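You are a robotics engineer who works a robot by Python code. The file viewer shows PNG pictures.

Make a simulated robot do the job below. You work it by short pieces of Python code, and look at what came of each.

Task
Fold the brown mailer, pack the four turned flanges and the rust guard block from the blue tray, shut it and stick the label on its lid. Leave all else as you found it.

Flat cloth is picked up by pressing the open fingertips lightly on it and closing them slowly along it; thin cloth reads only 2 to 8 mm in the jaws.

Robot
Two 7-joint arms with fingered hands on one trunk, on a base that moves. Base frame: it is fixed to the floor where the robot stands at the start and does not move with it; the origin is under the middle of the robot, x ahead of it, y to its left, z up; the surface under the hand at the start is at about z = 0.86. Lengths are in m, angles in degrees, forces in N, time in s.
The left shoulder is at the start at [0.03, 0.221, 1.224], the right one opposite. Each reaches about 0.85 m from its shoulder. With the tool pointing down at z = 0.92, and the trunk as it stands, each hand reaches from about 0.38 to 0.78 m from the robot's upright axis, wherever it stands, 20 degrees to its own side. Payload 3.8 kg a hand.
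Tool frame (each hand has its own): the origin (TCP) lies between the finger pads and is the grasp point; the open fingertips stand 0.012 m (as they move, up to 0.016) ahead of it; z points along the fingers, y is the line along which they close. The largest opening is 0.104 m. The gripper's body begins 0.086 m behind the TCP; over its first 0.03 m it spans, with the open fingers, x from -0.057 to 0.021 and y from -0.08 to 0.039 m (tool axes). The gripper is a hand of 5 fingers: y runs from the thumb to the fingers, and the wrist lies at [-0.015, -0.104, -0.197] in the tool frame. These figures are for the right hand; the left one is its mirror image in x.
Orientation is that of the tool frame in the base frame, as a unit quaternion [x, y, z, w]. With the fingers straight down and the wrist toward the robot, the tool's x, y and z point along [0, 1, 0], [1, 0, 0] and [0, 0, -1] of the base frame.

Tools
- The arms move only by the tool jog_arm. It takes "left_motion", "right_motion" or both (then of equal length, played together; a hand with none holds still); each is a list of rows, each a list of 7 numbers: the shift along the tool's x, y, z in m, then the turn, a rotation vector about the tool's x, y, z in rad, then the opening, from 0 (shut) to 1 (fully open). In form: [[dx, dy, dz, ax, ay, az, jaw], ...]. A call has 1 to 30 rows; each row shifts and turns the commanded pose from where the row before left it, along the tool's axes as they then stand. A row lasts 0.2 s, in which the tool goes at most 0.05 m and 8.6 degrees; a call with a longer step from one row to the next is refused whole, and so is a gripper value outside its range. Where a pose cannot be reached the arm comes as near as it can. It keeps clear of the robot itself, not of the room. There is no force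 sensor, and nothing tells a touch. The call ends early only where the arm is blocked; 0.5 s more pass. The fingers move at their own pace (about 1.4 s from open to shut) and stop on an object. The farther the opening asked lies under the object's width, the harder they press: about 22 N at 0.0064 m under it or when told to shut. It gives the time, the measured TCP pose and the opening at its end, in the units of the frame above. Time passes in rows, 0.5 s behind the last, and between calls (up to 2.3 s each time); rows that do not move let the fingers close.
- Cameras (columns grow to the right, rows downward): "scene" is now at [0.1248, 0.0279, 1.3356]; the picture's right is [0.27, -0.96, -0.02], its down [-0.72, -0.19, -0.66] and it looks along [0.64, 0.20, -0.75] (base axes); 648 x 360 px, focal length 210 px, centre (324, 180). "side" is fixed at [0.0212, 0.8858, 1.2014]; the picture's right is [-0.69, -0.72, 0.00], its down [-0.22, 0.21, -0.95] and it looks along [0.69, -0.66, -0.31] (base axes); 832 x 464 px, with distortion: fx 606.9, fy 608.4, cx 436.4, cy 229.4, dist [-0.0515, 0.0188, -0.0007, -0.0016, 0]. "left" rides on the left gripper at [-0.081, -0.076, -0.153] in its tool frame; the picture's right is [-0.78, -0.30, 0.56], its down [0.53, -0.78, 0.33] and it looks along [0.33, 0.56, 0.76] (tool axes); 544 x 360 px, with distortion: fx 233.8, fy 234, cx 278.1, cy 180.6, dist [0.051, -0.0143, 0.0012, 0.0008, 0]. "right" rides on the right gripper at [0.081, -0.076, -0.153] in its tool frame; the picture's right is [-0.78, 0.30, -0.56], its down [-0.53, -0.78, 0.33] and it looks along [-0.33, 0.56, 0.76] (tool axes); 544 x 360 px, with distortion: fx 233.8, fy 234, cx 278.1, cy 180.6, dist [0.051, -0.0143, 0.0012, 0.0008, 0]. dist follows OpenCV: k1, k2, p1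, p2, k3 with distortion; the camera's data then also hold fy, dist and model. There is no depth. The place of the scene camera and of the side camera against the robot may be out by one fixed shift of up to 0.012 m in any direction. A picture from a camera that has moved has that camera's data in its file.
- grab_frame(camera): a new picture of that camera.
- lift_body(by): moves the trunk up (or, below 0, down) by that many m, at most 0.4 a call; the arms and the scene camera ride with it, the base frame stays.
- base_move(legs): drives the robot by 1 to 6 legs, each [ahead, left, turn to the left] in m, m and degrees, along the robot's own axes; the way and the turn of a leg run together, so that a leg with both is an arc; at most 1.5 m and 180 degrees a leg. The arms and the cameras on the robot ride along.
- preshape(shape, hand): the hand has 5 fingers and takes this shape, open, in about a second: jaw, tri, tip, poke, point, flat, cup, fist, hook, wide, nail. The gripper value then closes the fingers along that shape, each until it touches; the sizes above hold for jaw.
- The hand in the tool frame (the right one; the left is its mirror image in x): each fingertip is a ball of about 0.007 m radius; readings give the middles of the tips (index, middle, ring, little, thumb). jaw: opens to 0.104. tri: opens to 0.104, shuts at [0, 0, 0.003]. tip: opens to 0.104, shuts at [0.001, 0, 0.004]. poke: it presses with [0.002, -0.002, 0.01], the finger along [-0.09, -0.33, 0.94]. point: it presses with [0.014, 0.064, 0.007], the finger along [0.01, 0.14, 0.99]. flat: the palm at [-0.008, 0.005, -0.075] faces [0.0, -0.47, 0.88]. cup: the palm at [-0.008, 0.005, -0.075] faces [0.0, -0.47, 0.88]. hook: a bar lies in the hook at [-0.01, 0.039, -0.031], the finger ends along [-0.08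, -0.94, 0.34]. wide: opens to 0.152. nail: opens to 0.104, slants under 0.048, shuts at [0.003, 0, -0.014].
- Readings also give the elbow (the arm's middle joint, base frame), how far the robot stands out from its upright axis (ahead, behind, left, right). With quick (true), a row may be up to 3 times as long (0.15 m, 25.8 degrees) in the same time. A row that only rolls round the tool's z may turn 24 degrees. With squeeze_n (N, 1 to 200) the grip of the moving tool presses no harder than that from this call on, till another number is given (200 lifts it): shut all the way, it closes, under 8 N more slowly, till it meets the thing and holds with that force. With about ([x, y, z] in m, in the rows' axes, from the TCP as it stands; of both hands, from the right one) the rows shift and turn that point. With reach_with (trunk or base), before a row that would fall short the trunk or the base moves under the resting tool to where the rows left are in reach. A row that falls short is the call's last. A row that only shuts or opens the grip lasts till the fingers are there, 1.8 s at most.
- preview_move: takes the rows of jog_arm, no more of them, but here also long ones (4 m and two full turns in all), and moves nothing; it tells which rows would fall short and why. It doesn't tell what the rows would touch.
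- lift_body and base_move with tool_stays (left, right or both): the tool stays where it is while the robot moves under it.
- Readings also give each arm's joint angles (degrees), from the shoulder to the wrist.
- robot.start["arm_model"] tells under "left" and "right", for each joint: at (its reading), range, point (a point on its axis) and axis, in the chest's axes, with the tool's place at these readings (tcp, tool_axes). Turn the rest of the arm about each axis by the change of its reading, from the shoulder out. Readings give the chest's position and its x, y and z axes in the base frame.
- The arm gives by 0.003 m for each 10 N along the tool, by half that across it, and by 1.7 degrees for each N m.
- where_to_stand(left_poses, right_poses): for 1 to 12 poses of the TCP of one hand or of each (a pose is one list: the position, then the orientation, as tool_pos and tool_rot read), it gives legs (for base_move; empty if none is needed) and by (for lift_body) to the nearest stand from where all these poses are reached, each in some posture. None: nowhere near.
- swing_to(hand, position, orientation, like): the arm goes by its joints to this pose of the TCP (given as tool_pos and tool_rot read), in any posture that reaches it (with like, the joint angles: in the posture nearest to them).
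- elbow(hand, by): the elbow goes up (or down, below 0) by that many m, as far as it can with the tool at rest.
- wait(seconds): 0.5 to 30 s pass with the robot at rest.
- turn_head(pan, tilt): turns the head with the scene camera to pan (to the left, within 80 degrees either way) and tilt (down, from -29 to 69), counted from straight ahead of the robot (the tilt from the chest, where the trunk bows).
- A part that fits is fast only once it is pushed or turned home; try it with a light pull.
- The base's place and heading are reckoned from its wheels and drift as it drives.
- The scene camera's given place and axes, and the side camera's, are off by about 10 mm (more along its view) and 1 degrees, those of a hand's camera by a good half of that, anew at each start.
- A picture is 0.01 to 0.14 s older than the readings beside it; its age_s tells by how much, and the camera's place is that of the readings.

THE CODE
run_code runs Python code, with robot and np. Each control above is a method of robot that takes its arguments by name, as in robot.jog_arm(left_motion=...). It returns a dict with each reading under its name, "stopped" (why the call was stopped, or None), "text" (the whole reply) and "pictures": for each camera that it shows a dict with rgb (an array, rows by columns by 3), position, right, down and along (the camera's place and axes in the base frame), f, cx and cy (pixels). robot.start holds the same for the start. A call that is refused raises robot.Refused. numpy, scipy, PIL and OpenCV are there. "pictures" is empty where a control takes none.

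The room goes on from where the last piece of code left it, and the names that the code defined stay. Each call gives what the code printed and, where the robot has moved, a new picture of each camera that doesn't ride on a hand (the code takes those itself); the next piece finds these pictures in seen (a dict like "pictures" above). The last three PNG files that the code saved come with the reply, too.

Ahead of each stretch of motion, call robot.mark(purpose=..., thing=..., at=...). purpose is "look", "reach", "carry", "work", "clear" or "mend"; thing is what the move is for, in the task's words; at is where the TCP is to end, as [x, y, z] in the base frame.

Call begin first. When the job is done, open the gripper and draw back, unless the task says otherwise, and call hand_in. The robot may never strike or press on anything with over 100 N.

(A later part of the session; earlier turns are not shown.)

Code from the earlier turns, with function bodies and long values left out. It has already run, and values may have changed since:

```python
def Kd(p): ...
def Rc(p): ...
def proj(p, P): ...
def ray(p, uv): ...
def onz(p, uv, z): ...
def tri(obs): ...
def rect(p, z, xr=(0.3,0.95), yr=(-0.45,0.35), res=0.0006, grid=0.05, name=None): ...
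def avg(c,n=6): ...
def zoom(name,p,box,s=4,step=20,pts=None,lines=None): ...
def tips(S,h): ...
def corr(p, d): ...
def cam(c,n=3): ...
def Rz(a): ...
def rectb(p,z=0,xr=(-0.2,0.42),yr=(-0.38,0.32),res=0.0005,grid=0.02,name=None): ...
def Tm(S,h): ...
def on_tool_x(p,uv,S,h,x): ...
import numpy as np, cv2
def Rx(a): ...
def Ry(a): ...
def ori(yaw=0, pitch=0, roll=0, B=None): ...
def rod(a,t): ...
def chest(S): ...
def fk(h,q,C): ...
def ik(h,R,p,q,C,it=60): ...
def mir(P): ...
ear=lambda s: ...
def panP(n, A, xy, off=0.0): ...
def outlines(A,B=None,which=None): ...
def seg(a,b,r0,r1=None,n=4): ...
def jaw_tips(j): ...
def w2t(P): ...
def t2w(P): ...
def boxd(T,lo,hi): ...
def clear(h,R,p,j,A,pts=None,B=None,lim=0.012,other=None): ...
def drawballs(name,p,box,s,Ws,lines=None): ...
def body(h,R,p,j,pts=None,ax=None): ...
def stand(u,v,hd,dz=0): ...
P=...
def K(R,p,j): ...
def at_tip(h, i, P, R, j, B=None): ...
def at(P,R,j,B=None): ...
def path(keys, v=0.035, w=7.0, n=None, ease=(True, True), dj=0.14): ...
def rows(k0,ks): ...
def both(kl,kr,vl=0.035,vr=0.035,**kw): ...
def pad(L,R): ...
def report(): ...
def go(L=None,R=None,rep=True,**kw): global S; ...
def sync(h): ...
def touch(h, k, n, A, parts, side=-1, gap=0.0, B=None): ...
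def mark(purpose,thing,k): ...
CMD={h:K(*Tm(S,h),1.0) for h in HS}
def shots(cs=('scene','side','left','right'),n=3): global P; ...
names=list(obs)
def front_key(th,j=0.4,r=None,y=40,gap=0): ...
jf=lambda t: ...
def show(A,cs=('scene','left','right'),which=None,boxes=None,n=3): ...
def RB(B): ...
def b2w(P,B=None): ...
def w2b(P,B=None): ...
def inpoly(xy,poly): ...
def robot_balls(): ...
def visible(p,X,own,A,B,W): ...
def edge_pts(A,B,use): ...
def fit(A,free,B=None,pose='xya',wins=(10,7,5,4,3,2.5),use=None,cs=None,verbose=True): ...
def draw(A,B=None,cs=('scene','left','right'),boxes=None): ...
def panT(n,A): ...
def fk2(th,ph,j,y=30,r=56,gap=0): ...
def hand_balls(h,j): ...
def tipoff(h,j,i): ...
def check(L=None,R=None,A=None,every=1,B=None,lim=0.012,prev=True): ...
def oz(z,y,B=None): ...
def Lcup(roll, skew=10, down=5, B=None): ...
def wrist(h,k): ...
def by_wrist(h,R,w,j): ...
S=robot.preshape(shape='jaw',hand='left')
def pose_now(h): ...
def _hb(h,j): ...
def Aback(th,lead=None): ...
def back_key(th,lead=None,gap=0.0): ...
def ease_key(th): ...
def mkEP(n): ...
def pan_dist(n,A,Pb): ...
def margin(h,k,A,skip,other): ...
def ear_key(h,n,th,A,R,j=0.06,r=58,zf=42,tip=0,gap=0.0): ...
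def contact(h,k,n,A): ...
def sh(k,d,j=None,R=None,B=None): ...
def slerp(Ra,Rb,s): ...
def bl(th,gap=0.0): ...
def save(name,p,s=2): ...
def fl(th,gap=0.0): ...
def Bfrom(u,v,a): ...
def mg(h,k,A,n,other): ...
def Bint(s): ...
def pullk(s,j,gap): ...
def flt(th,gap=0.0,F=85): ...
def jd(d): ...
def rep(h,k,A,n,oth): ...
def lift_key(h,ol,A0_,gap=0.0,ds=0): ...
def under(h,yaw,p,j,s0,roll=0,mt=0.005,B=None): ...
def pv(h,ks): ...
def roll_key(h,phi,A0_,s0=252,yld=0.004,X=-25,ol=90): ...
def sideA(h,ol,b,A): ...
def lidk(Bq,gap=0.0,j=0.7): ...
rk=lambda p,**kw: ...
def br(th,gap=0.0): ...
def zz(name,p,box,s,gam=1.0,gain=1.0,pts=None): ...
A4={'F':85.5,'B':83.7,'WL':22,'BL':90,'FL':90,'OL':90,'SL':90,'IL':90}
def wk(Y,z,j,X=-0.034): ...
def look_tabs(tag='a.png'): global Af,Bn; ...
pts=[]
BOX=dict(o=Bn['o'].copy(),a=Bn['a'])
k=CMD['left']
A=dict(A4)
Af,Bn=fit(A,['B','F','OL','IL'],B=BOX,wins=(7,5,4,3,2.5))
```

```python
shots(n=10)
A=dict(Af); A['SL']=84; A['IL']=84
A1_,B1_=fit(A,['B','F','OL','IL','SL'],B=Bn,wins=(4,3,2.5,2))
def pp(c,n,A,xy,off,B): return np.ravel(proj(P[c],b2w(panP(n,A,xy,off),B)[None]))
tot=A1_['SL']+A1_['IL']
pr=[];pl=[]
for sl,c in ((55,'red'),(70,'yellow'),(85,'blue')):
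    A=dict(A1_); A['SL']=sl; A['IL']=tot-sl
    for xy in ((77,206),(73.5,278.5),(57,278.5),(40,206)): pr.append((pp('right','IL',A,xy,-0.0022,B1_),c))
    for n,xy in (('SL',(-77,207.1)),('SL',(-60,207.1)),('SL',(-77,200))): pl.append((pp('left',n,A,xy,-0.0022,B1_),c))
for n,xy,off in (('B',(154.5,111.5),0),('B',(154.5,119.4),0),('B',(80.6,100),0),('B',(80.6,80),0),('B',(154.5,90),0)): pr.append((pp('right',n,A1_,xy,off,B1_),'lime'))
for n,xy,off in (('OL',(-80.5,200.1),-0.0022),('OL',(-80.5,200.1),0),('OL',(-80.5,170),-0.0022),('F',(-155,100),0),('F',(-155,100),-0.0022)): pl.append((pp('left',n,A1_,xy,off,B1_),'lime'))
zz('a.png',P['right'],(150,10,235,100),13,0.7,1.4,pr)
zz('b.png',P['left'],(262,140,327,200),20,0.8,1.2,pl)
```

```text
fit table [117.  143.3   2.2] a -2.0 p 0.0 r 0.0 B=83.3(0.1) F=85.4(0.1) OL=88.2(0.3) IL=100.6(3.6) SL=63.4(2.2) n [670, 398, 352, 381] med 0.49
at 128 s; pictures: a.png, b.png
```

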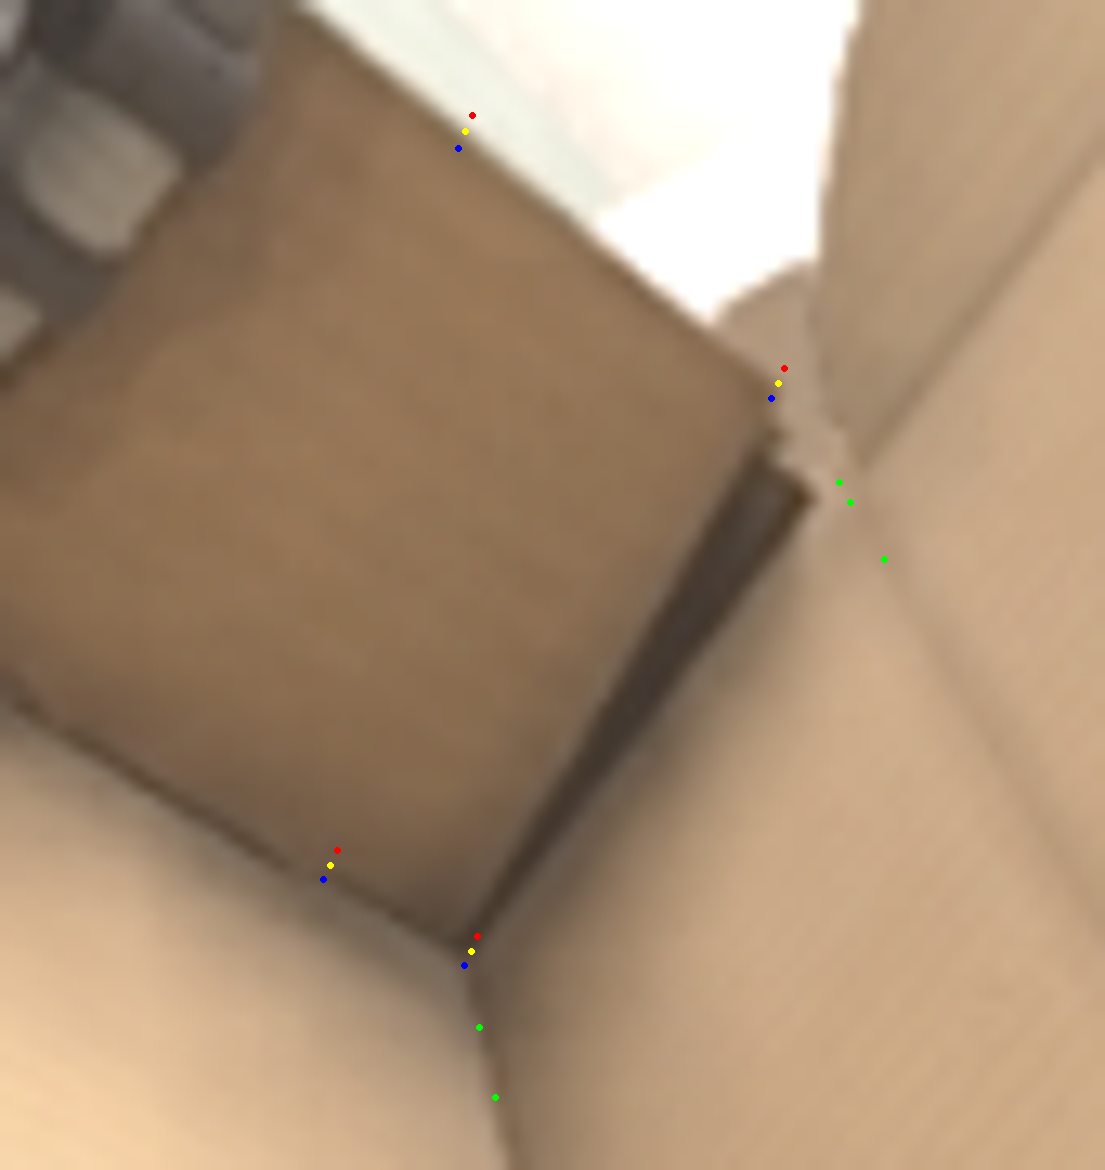

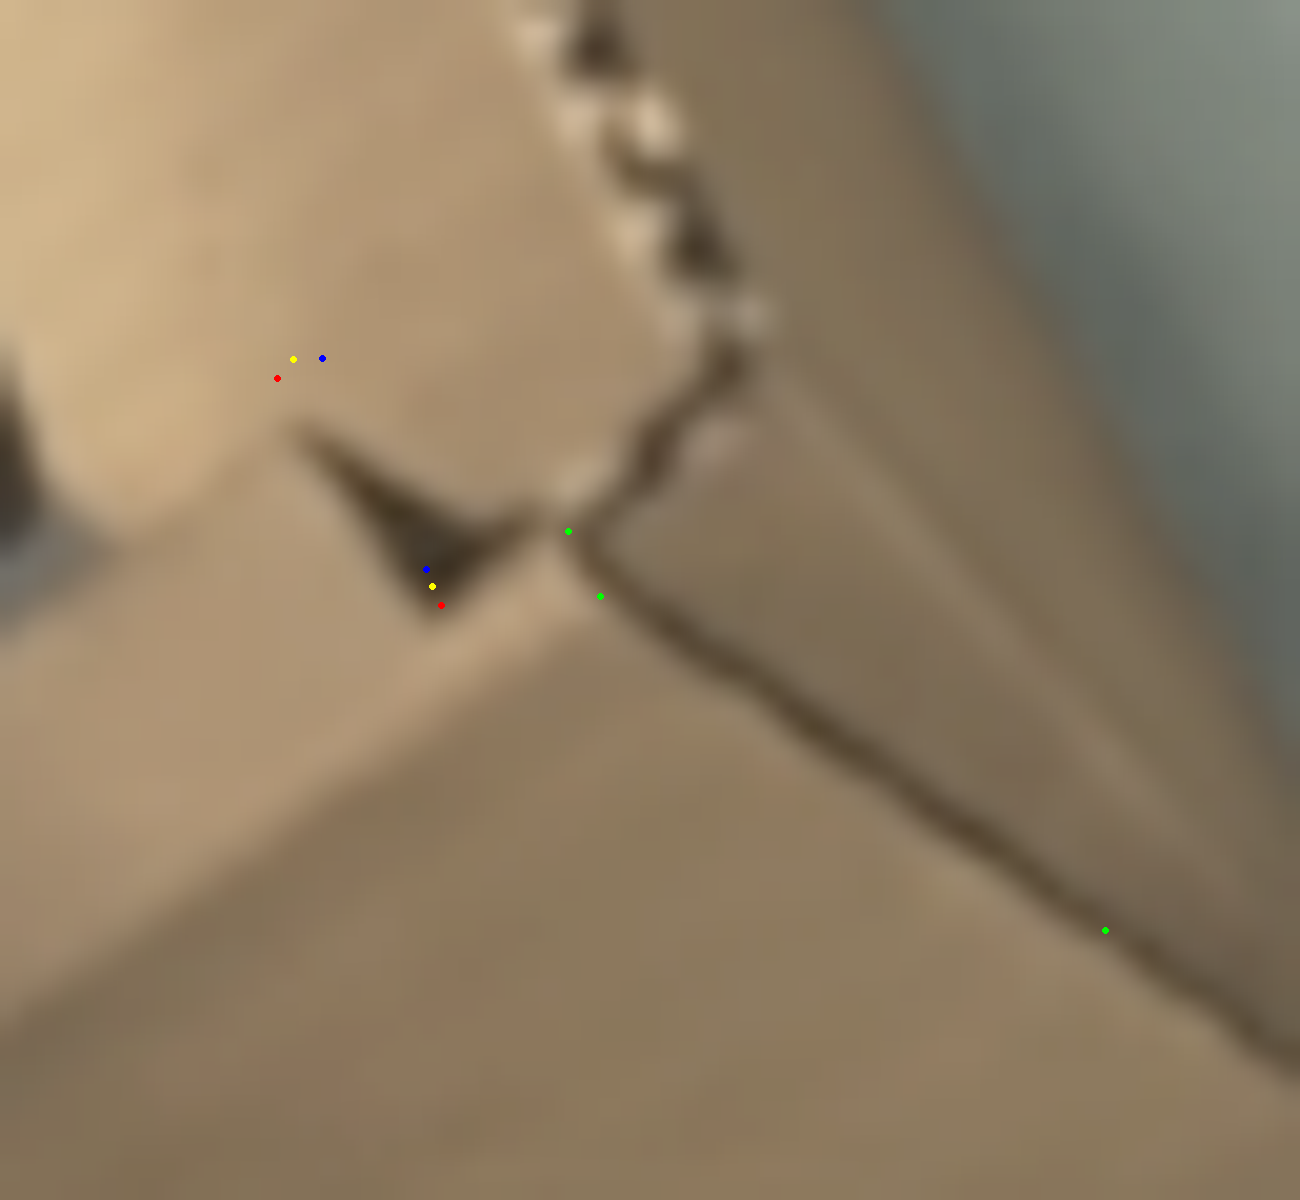

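```python
shots(n=12)
zz('a.png',P['side'],(60,90,390,260),5,1.2,1.0)
zz('b.png',P['side'],(160,100,340,190),9,1.4,1.0)
print(robot.start['text'][:3000])
```

```text
t: 0.0
left_tool_pos: [0.4097, 0.358, 1.0428]
left_tool_rot: [0.707, 0.707, 0.0, 0.0]
left_grip_width: 0.1036
left_shape: jaw
left_fingertips: [[-0.0059, 0.0583, 0.0023], [0.0108, 0.059, 0.0039], [0.029, 0.06, 0.0005], [0.043, 0.0575, -0.0193], [-0.0003, -0.0589, 0.0014]]
left_joint angles: [5.8, 45.2, 22.1, 130.6, 49.6, -97.9, 15.2]
left_elbow: [0.0637, 0.4363, 1.028]
right_tool_pos: [0.4586, -0.0756, 1.041]
right_tool_rot: [0.707, 0.707, 0.0, 0.0]
right_grip_width: 0.1035
right_shape: jaw
right_fingertips: [[0.0057, 0.0583, 0.0022], [-0.0112, 0.0591, 0.0035], [-0.0284, 0.0588, 0.0001], [-0.0433, 0.0564, -0.0194], [-0.0003, -0.059, 0.0017]]
right_joint angles: [34.1, 4.3, -25.9, 122.9, 1.0, -114.9, 26.6]
right_elbow: [0.2001, -0.23, 0.9831]
trunk travel left (down, up): [-0.297, 0.159]
robot x, y, heading: [0.0024, -0.0018, -0.0]
stands out: [0.535, 0.316, 0.511, 0.3]
chest position: [-0.0101, 0.0002, 1.2268]
chest axes: [[0.9977, 0.0, -0.0682], [0.0, 1.0, -0.0001], [0.0682, 0.0001, 0.9977]]
head pan, tilt: [16.0, 44.6]
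at 128 s; pictures: a.png, b.png
```

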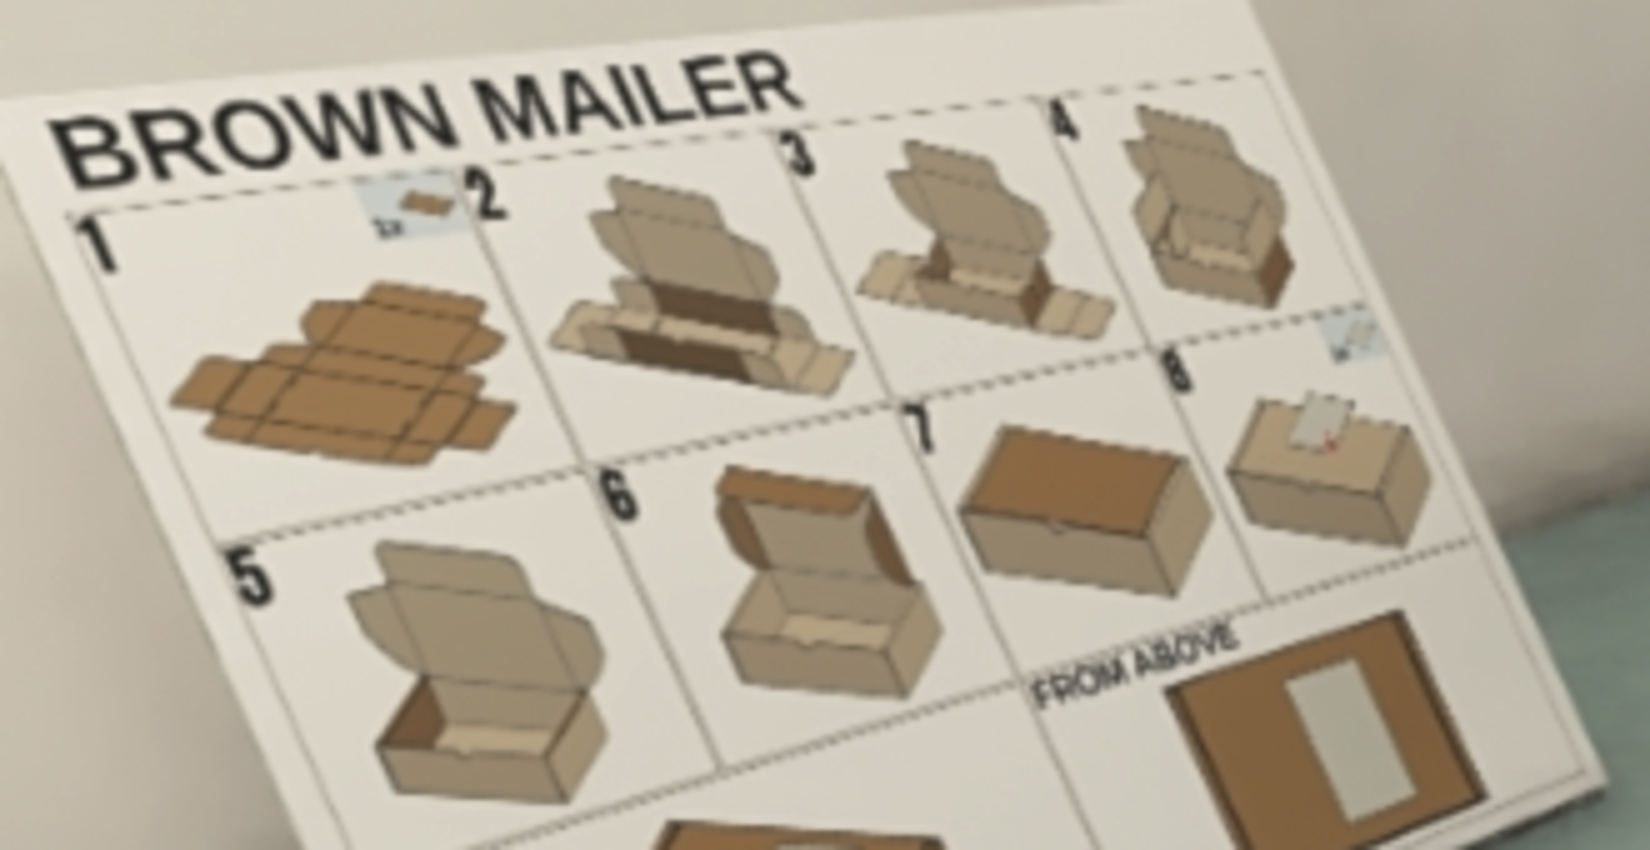

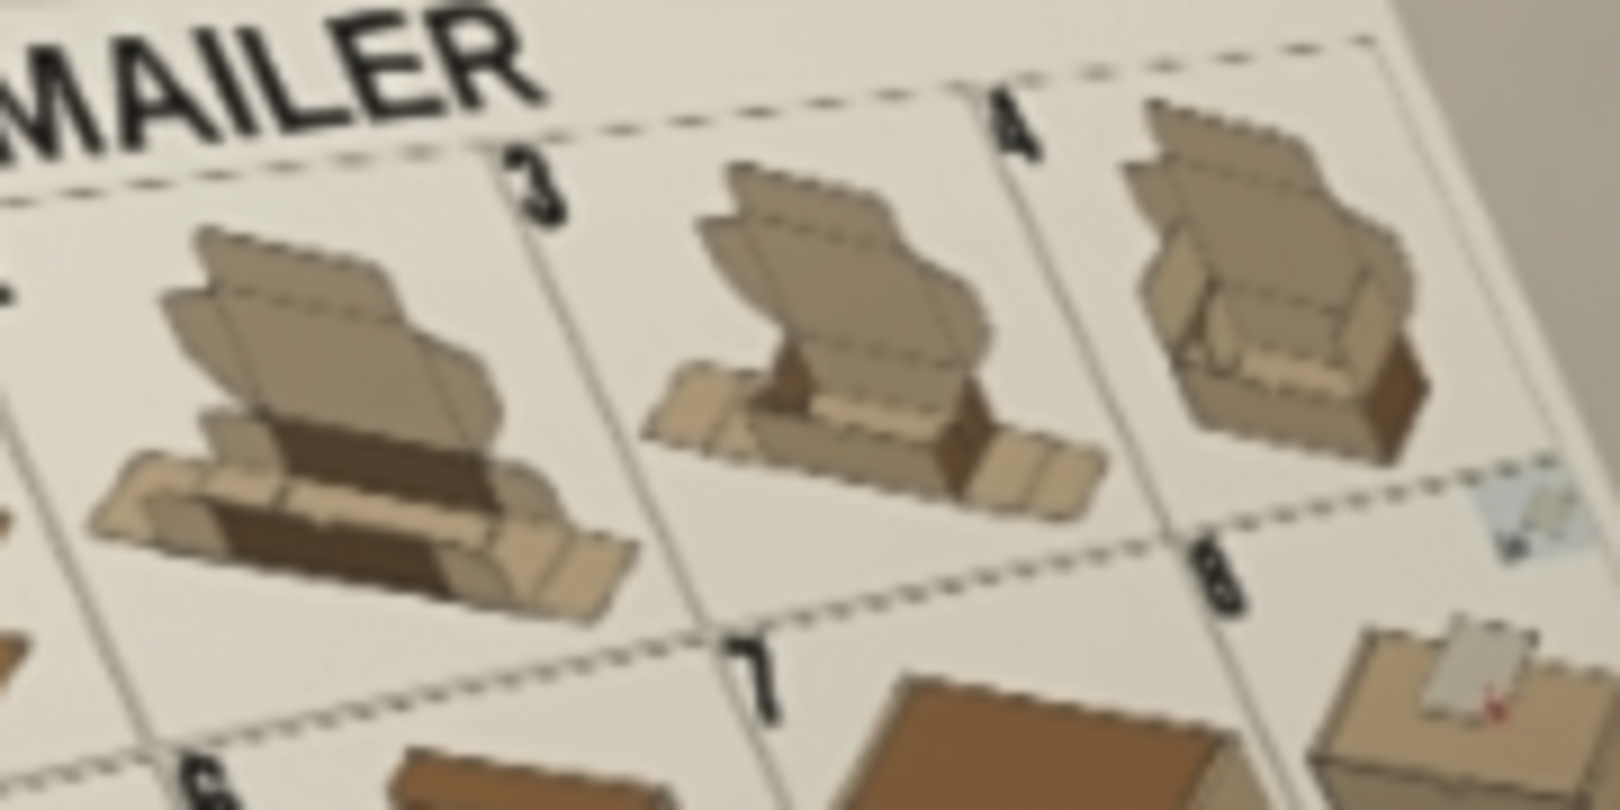

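```python
BOX=dict(o=B1_['o'].copy(),a=B1_['a'])
A5={'F':86,'B':83.4,'WL':22,'BL':88,'FL':88,'OL':87,'SL':74,'IL':74}
kl=CMD['left']; print((w2b(kl[1])*1000).round(0))
Rh=ori(-80,0)
khl=at_tip('left',1,(-0.008,0.004,0.007-0.0095),Rh,0.35)
keys=[kl,at((-0.036,0.111,0.026),ori(-90,0),0.40),at((-0.033,0.107,0.060),ori(-88,0),0.42),at((-0.030,0.095,0.098),ori(-86,0),0.40),at((-0.024,0.055,0.095),ori(-83,0),0.35),sh(khl,(0,0.003,0.05)),sh(khl,(0,0,0.014))]
LH=path(keys,0.026,ease=(True,True))+[khl]
print(len(LH))
check(LH,None,A5,lim=0.010)
```

```text
[-36. 122.  19.]
12
0 l [-36. 117.  21.] j0.33 [  99.   43. -123.   73.  -34.   54.   90.]  base/middle_tip 10, OL/thumb_tip 8, IL/middle -8
1 l [-36. 110.  28.] j0.40 [  99.   43. -122.   75.  -36.   54.   93.]  FL/thumb_tip 8, OL/thumb_tip 6, SL/thumb 8, IL/middle_tip -8
2 l [-34. 108.  52.] j0.42 [ 101.   45. -121.   77.  -38.   55.   97.]  FL/thumb_tip 6, OL/thumb_tip 3, SL/thumb 4, IL/middle_tip 9
3 l [-32. 103.  80.] j0.42 [ 104.   46. -119.   79.  -39.   56.  102.]  FL/thumb_tip 3, OL/thumb_tip -3, SL/thumb_tip -3, IL/thumb_tip 3
4 l [-30.  95.  98.] j0.40 [ 105.   46. -118.   80.  -41.   56.  106.]  SL/thumb_tip 10, IL/thumb_tip 10
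5 l [-26.  71.  97.] j0.36 [ 105.   44. -117.   81.  -42.   53.  110.]  
6 l [-24.  50.  92.] j0.35 [ 104.   42. -117.   82.  -44.   50.  114.]  
7 l [-23.  36.  71.] j0.35 [ 101.   40. -117.   82.  -46.   47.  117.]  
8 l [-23.  29.  47.] j0.35 [  98.   39. -116.   81.  -47.   44.  117.]  
9 l [-23.  27.  27.] j0.35 [  95.   38. -115.   79.  -48.   43.  116.]  
10 l [-23.  27.  15.] j0.35 [  93.   38. -114.   78.  -48.   43.  115.]  table/middle_tip 7, base/middle_tip 5
11 l [-23.  27.   1.] j0.35 [  91.   37. -114.   77.  -49.   42.  114.]  table/middle_tip -7, base/thumb_tip -9
every row is in reach
at 128 s; pictures: scene, side
```

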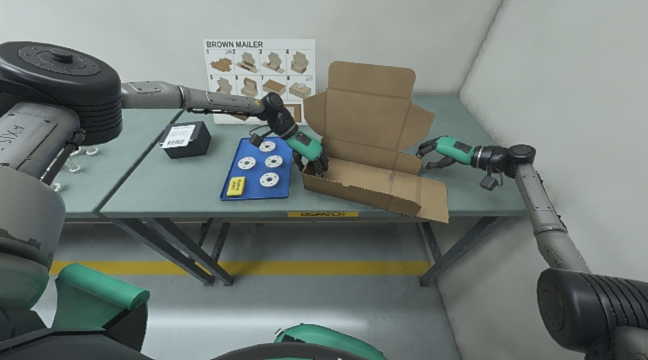

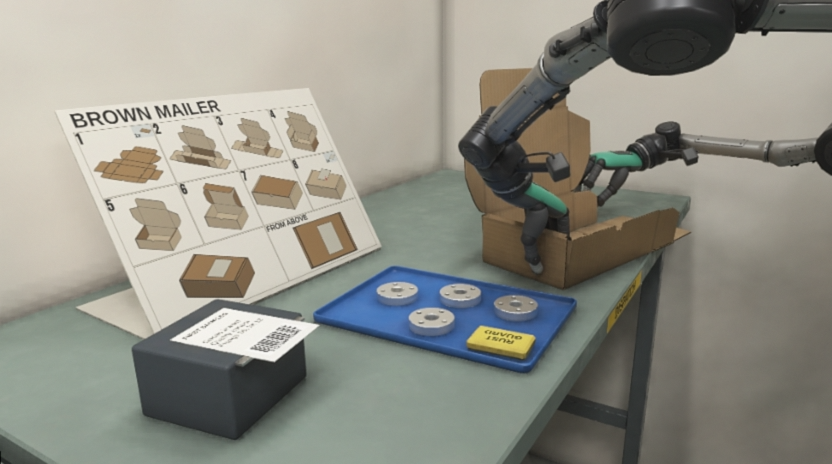

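```python
keys=[kl,at((-0.036,0.116,0.024),ori(-90,0),0.42),at((-0.034,0.113,0.055),ori(-88,0),0.55),at((-0.030,0.108,0.095),ori(-86,0),0.52),at((-0.027,0.085,0.108),ori(-85,0),0.44),at((-0.024,0.048,0.092),ori(-83,0),0.35),sh(khl,(0,0.003,0.05)),sh(khl,(0,0,0.014))]
LH=path(keys,0.026,ease=(True,True))+[khl]
print([clear('left',*k,A5,None,None,0.008,None) for k in LH])
mark('work','base of the brown mailer, held down',khl)
go(LH)
shots()
Af,Bn=fit(A5,['B','F','OL','IL'],B=BOX,wins=(12,10,7,5,4,3,2.5)); print((w2b(tips(S,'left'),Bn)*1000).round(1))
draw(Af,Bn)
```

```text
['IL/ring -9', 'IL/index -6', 'IL/middle_tip 5', '', '', '', '', '', '', '', '', 'table/middle_tip 7, base/middle_tip 5', 'table/middle_tip -7, base/thumb_tip -9']
left box [-19.5  23.1  12.3] off cmd (box axes, mm) [ 3.7 -3.8 10.9] 0.2 deg w 0.0382 [99.3, 32.9, -125.6, 76.2, -35.1, 39.1, 108.1] elbow [-0.06  0.49  0.37]
right box [ 105.2 -195.3   33.2] off cmd (box axes, mm) [-1.2 -1.7  1.7] 0.3 deg w 0.0061 [49.5, 13.5, -11.6, 44.1, 85.3, -67.4, -82.5] elbow [-0.27 -0.12  0.19]
t 131.5 stopped None chest [-0.0113, 0.0001, 1.226] [0.0023, -0.0018, -0.0]
fit table [119.  147.4   2.2] a -2.5 p 0.0 r 0.0 B=83.6(0.1) F=85.7(0.2) OL=86.3(0.3) IL=59.6(0.5) n [542, 441, 297, 359] med 0.61
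[[-21.3  -7.6   7.6]
 [ -5.4  -4.2   7.7]
 [ 11.6  -2.3  12.2]
 [ 25.5  -1.6  24.6]
 [-25.6  44.7   9.1]]
at 132 s; pictures: scene, side, a.png, b.png, c.png
```

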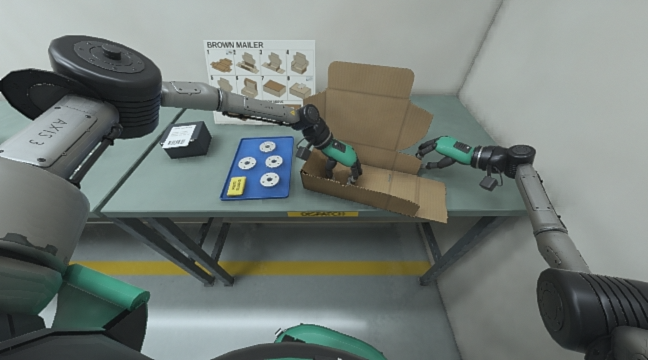

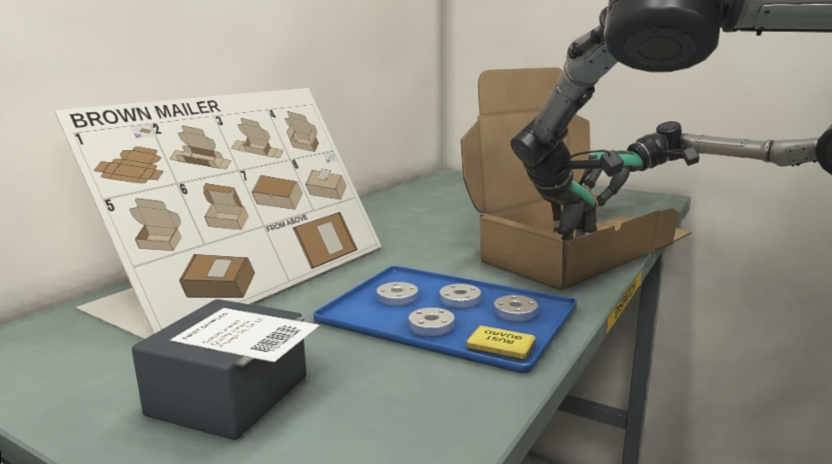

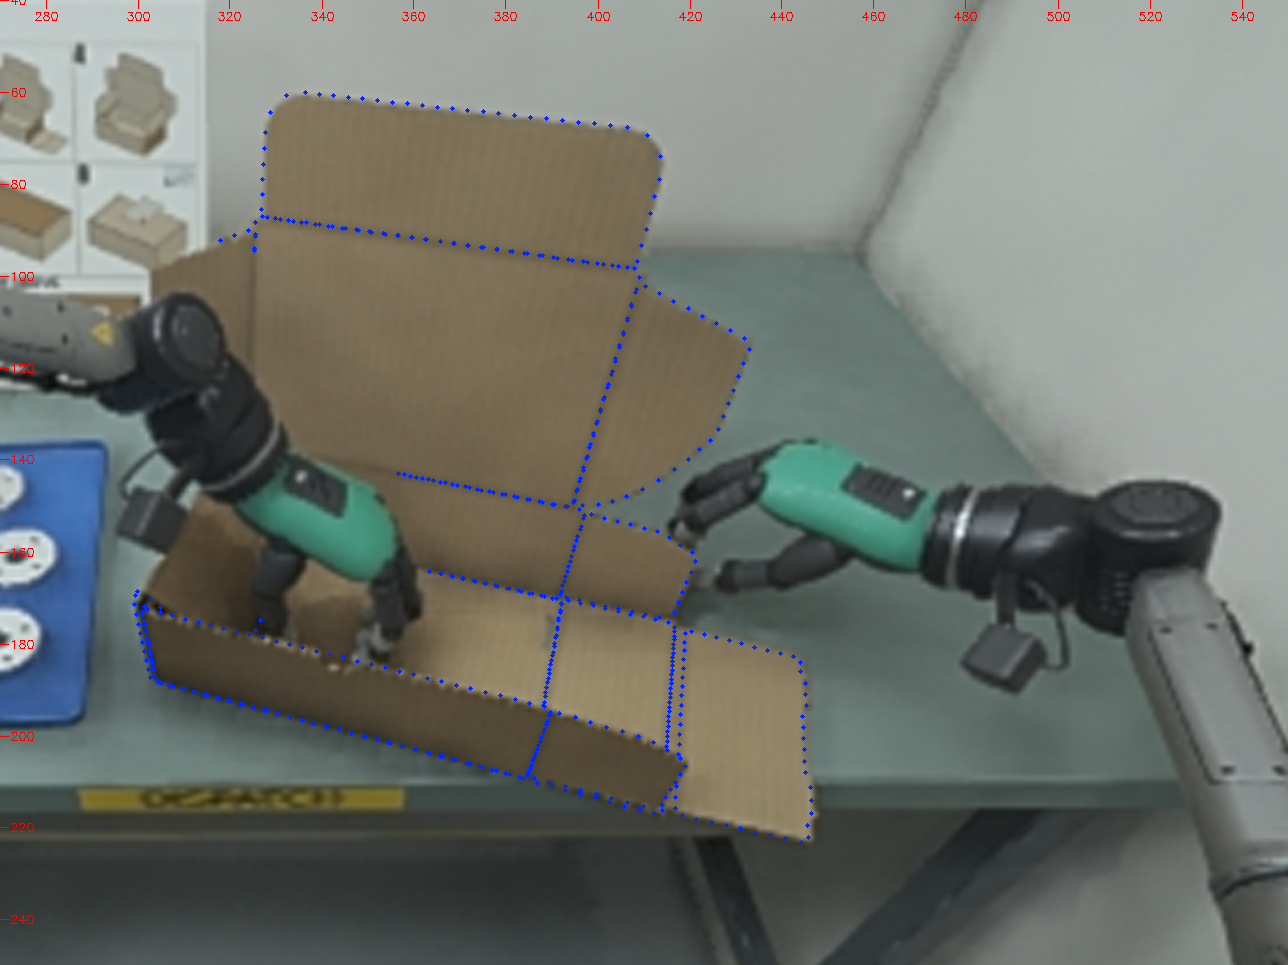

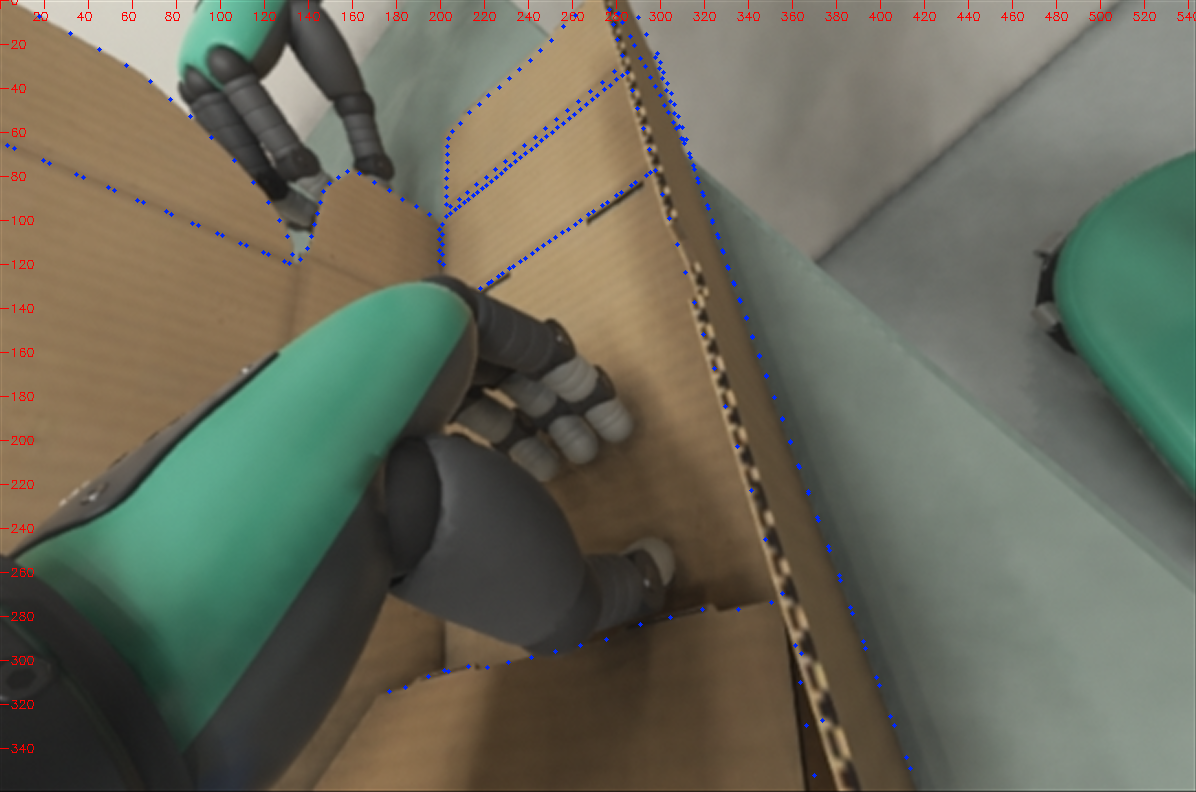

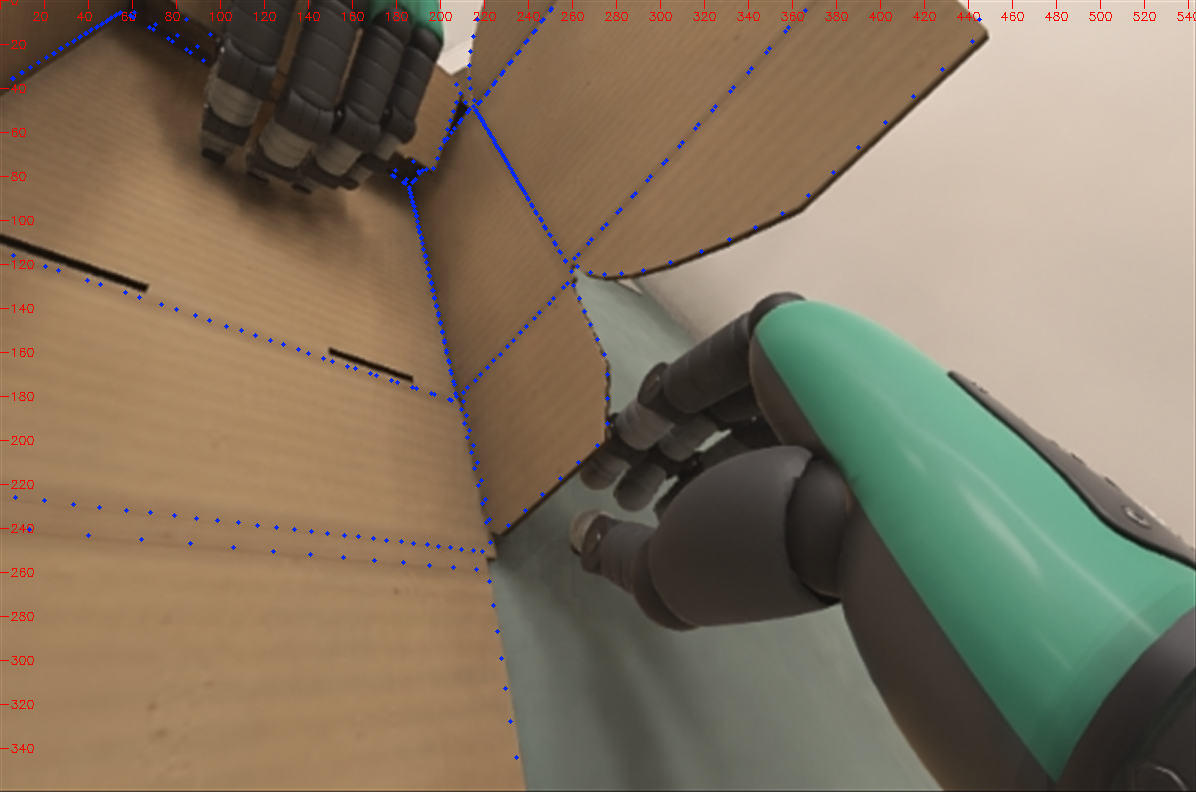

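```python
BOX=dict(o=Bn['o'].copy(),a=Bn['a'])
A4={'F':86,'B':84,'WL':22,'BL':88,'FL':88,'OL':86.3,'SL':67,'IL':67}
WLH=body('left',*pose_now('left')[:2],0.35)[0]
for t in [0,45,95,128]:
    k,A=br(t); print(t,(w2b(k[1])*1000).round(0),contact('right',k,'BR',A),margin('right',k,A,['BR'],WLH))
RB=path([CMD['right']]+[br(t)[0] for t in [0,20,45,58]],0.014)
RB2=path([RB[-1]]+[br(t)[0] for t in [70,95,115,128]],0.014)
check(None,RB+RB2,A4,every=3,lim=-0.05)
```

```text
0 [  99. -190.   31.] ('index', array([ 143., -180.])) (np.float64(0.017013662506633505), 'table/thumb_tip')
45 [  47. -180.   36.] ('index', array([ 144., -184.])) (np.float64(0.019084500649833587), 'OR/thumb_tip')
95 [  22. -135.   39.] ('index_tip', array([ 117., -178.])) (np.float64(0.022566510279698807), 'OR/thumb_tip')
128 [  29. -102.   39.] ('index_tip', array([ 118., -178.])) (np.float64(0.017795497360614046), 'WR/ring')
Traceback (most recent call last):
  File "code116", line 8, in <module>
    RB2=path([RB[-1]]+[br(t)[0] for t in [70,95,115,128]],0.014)
                       ~~^^^
  File "code104", line 5, in br
    return ear_key('right','BR',th,Ab,R,r=np.interp(th,[0,70],[57,58]),zf=np.interp(th,[0,70],[36,38]),gap=gap)
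  File "code52", line 35, in ear_key
    k=at_tip(h,tip,panP(n,A,(sx*(79.5+zf),sy*(120.5+r)),-0.009),R,j)
TypeError: 'list' object is not callable
at 132 s; pictures: none, as the robot has not moved
```

```python
import dis,types
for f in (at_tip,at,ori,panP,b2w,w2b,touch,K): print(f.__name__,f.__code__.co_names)
G=globals()
used={}
for n,f in list(G.items()):
    if isinstance(f,types.FunctionType):
        def names(c):
            s=set(c.co_names)
            for x in c.co_consts:
                if isinstance(x,types.CodeType): s|=names(x)
            return s
        for m in names(f.__code__):
            if m in G and not isinstance(G[m],(types.ModuleType,)): used.setdefault(m,[]).append(n)
print({m:(type(G[m]).__name__,u[:4]) for m,u in used.items() if not isinstance(G[m],types.FunctionType)})
```

```text
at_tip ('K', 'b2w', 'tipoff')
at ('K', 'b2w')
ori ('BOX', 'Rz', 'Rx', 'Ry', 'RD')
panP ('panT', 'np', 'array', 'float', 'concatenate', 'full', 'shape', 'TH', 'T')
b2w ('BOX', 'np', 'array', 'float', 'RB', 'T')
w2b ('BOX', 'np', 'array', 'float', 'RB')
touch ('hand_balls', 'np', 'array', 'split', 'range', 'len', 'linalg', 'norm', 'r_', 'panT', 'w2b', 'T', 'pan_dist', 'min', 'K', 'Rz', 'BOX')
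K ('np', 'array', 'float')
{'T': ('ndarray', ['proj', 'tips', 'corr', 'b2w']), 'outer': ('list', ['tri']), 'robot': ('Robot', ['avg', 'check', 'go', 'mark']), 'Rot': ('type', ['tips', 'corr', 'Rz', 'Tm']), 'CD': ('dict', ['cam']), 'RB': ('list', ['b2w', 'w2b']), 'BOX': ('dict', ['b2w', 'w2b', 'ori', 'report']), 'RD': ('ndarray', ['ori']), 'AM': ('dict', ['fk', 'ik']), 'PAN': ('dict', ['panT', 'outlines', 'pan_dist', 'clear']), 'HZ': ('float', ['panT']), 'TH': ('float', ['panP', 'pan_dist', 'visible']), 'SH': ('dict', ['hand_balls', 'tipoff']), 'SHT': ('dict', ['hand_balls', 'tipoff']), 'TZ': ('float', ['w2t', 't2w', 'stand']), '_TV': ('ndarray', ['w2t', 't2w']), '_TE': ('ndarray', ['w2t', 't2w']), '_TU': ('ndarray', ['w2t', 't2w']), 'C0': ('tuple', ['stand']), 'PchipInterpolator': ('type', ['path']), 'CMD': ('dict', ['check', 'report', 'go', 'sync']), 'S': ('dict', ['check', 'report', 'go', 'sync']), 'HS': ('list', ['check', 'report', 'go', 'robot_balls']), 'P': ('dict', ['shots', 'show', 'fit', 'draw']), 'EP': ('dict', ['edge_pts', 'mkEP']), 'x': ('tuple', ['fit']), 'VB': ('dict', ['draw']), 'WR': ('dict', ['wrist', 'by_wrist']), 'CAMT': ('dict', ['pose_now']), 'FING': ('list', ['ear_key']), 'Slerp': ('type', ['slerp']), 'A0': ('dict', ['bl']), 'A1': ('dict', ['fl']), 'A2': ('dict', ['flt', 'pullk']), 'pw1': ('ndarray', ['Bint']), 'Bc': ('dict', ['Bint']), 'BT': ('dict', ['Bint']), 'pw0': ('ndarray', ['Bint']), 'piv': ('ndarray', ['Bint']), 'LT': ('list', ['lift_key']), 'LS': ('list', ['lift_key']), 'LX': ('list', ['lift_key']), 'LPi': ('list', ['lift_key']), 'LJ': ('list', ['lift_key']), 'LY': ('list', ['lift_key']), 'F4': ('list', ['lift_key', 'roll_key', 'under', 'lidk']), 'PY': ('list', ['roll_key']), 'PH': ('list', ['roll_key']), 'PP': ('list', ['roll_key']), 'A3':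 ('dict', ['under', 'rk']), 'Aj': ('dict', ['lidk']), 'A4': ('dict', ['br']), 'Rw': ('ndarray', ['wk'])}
at 132 s; pictures: none, as the robot has not moved
```

```python
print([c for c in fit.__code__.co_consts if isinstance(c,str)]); dis.dis(b2w)
def RB(B): return Rz(B['a'])@Ry(B.get('p',0))@Rx(B.get('r',0))
print((w2b(tips(S,'left'))*1000).round(1))
R1=path([CMD['right']]+[br(t)[0] for t in [0,20,45,58]],0.014)
R2=path([R1[-1]]+[br(t)[0] for t in [70,95,115,128]],0.014)
check(None,R1+R2,A4,every=3,lim=-0.05)
```

```text
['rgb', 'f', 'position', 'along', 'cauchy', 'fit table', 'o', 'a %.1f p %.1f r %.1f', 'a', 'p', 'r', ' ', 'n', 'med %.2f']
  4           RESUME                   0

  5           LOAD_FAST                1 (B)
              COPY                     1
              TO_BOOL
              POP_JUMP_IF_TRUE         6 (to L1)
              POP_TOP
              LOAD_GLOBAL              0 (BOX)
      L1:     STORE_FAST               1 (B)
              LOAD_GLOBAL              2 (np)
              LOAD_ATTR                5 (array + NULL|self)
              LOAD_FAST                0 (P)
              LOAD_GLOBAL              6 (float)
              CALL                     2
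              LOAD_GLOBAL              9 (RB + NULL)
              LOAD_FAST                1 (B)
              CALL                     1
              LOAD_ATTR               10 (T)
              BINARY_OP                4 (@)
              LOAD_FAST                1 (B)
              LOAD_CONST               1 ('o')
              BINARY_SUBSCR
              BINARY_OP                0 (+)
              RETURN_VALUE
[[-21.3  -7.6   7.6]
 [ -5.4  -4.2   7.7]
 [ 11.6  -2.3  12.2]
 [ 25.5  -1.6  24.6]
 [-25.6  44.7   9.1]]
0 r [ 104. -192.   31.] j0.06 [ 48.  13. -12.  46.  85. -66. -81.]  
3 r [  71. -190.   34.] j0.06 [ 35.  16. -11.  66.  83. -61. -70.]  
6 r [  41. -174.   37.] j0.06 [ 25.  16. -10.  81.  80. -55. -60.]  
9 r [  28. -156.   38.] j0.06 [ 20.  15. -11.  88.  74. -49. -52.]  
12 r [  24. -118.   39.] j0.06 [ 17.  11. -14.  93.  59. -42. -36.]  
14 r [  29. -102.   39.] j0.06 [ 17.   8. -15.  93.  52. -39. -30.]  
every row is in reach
at 132 s; pictures: scene, side
```

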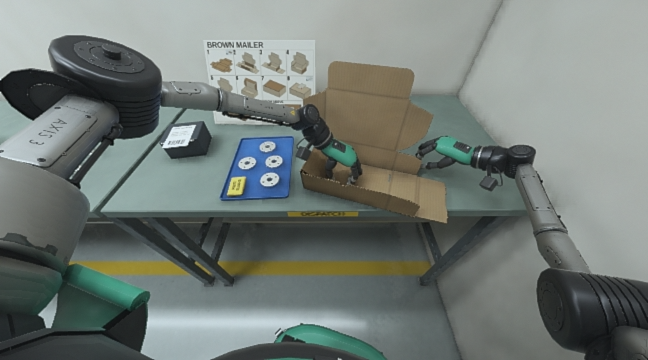

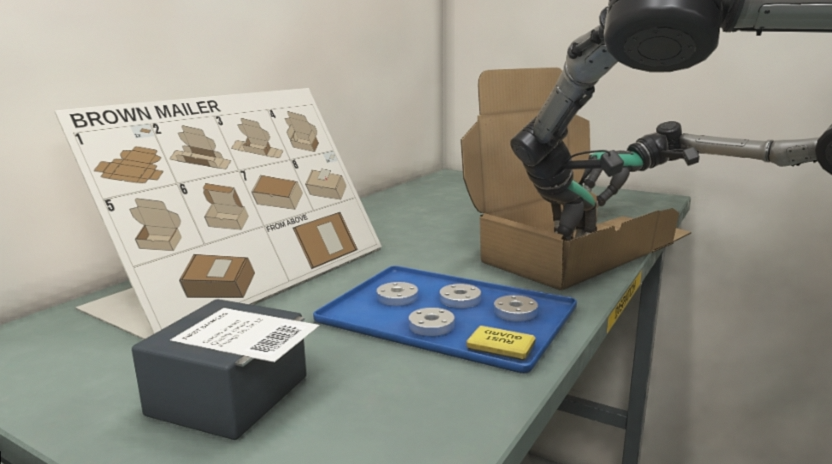

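```python
mark('work','back-right ear of the brown mailer',R2[-1])
go(None,R1)
shots()
Af,Bn=fit(dict(A4,BR=55,B=87),['B','F','BR'],B=BOX,wins=(12,10,7,5,4,3,2.5))
ok=np.linalg.norm(Bn['o']-BOX['o'])<0.005 and abs(Bn['a']-BOX['a'])<2 and Af['BR']>42
print(ok)
if ok:
    BOX=dict(o=Bn['o'].copy(),a=Bn['a'])
    R2=path([CMD['right']]+[br(t)[0] for t in [70,95,115,128]],0.014)
    go(None,R2)
    shots()
    Af,Bn=fit(dict(A4,BR=126),['B','F','BR'],B=BOX,wins=(12,10,7,5,4,3,2.5))
draw(Af,Bn)
```

```text
left box [-20.6  18.8  12.6] off cmd (box axes, mm) [ 3.4 -3.3 11.2] 0.2 deg w 0.0357 [99.4, 33.1, -125.7, 76.5, -35.0, 38.9, 108.3] elbow [-0.06  0.49  0.37]
right box [  35.5 -171.3   38.1] off cmd (box axes, mm) [-1.4 -1.4  1. ] 0.3 deg w 0.0062 [23.8, 16.0, -9.5, 82.8, 78.3, -54.1, -58.9] elbow [-0.37 -0.11  0.11]
t 134.4 stopped None chest [-0.0113, 0.0003, 1.2259] [0.0024, -0.0018, -0.0]
fit table [118.  148.9   2.2] a -2.5 p 0.0 r 0.0 B=83.5(0.1) F=85.8(0.1) BR=58.9(0.3) n [501, 423, 256, 376] med 0.45
True
left box [-19.   17.7  12.7] off cmd (box axes, mm) [ 3.6 -3.4 11.3] 0.2 deg w 0.0346 [99.3, 33.2, -125.5, 76.4, -34.9, 39.0, 108.0] elbow [-0.06  0.49  0.37]
right box [  30.3 -104.5   40.3] off cmd (box axes, mm) [ 1.1 -2.5  1.5] 0.3 deg w 0.0055 [18.0, 11.7, -18.2, 93.1, 52.5, -36.6, -25.3] elbow [-0.39 -0.07  0.09]
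t 136.3 stopped None chest [-0.0113, 0.0, 1.2257] [0.0024, -0.0018, -0.0]
fit table [118.4 148.8   2.2] a -2.6 p 0.0 r 0.0 B=83.6(0.1) F=85.7(0.2) BR=125.9(0.5) n [393, 426, 241, 200] med 0.62
at 136 s; pictures: scene, side, a.png, b.png, c.png
```

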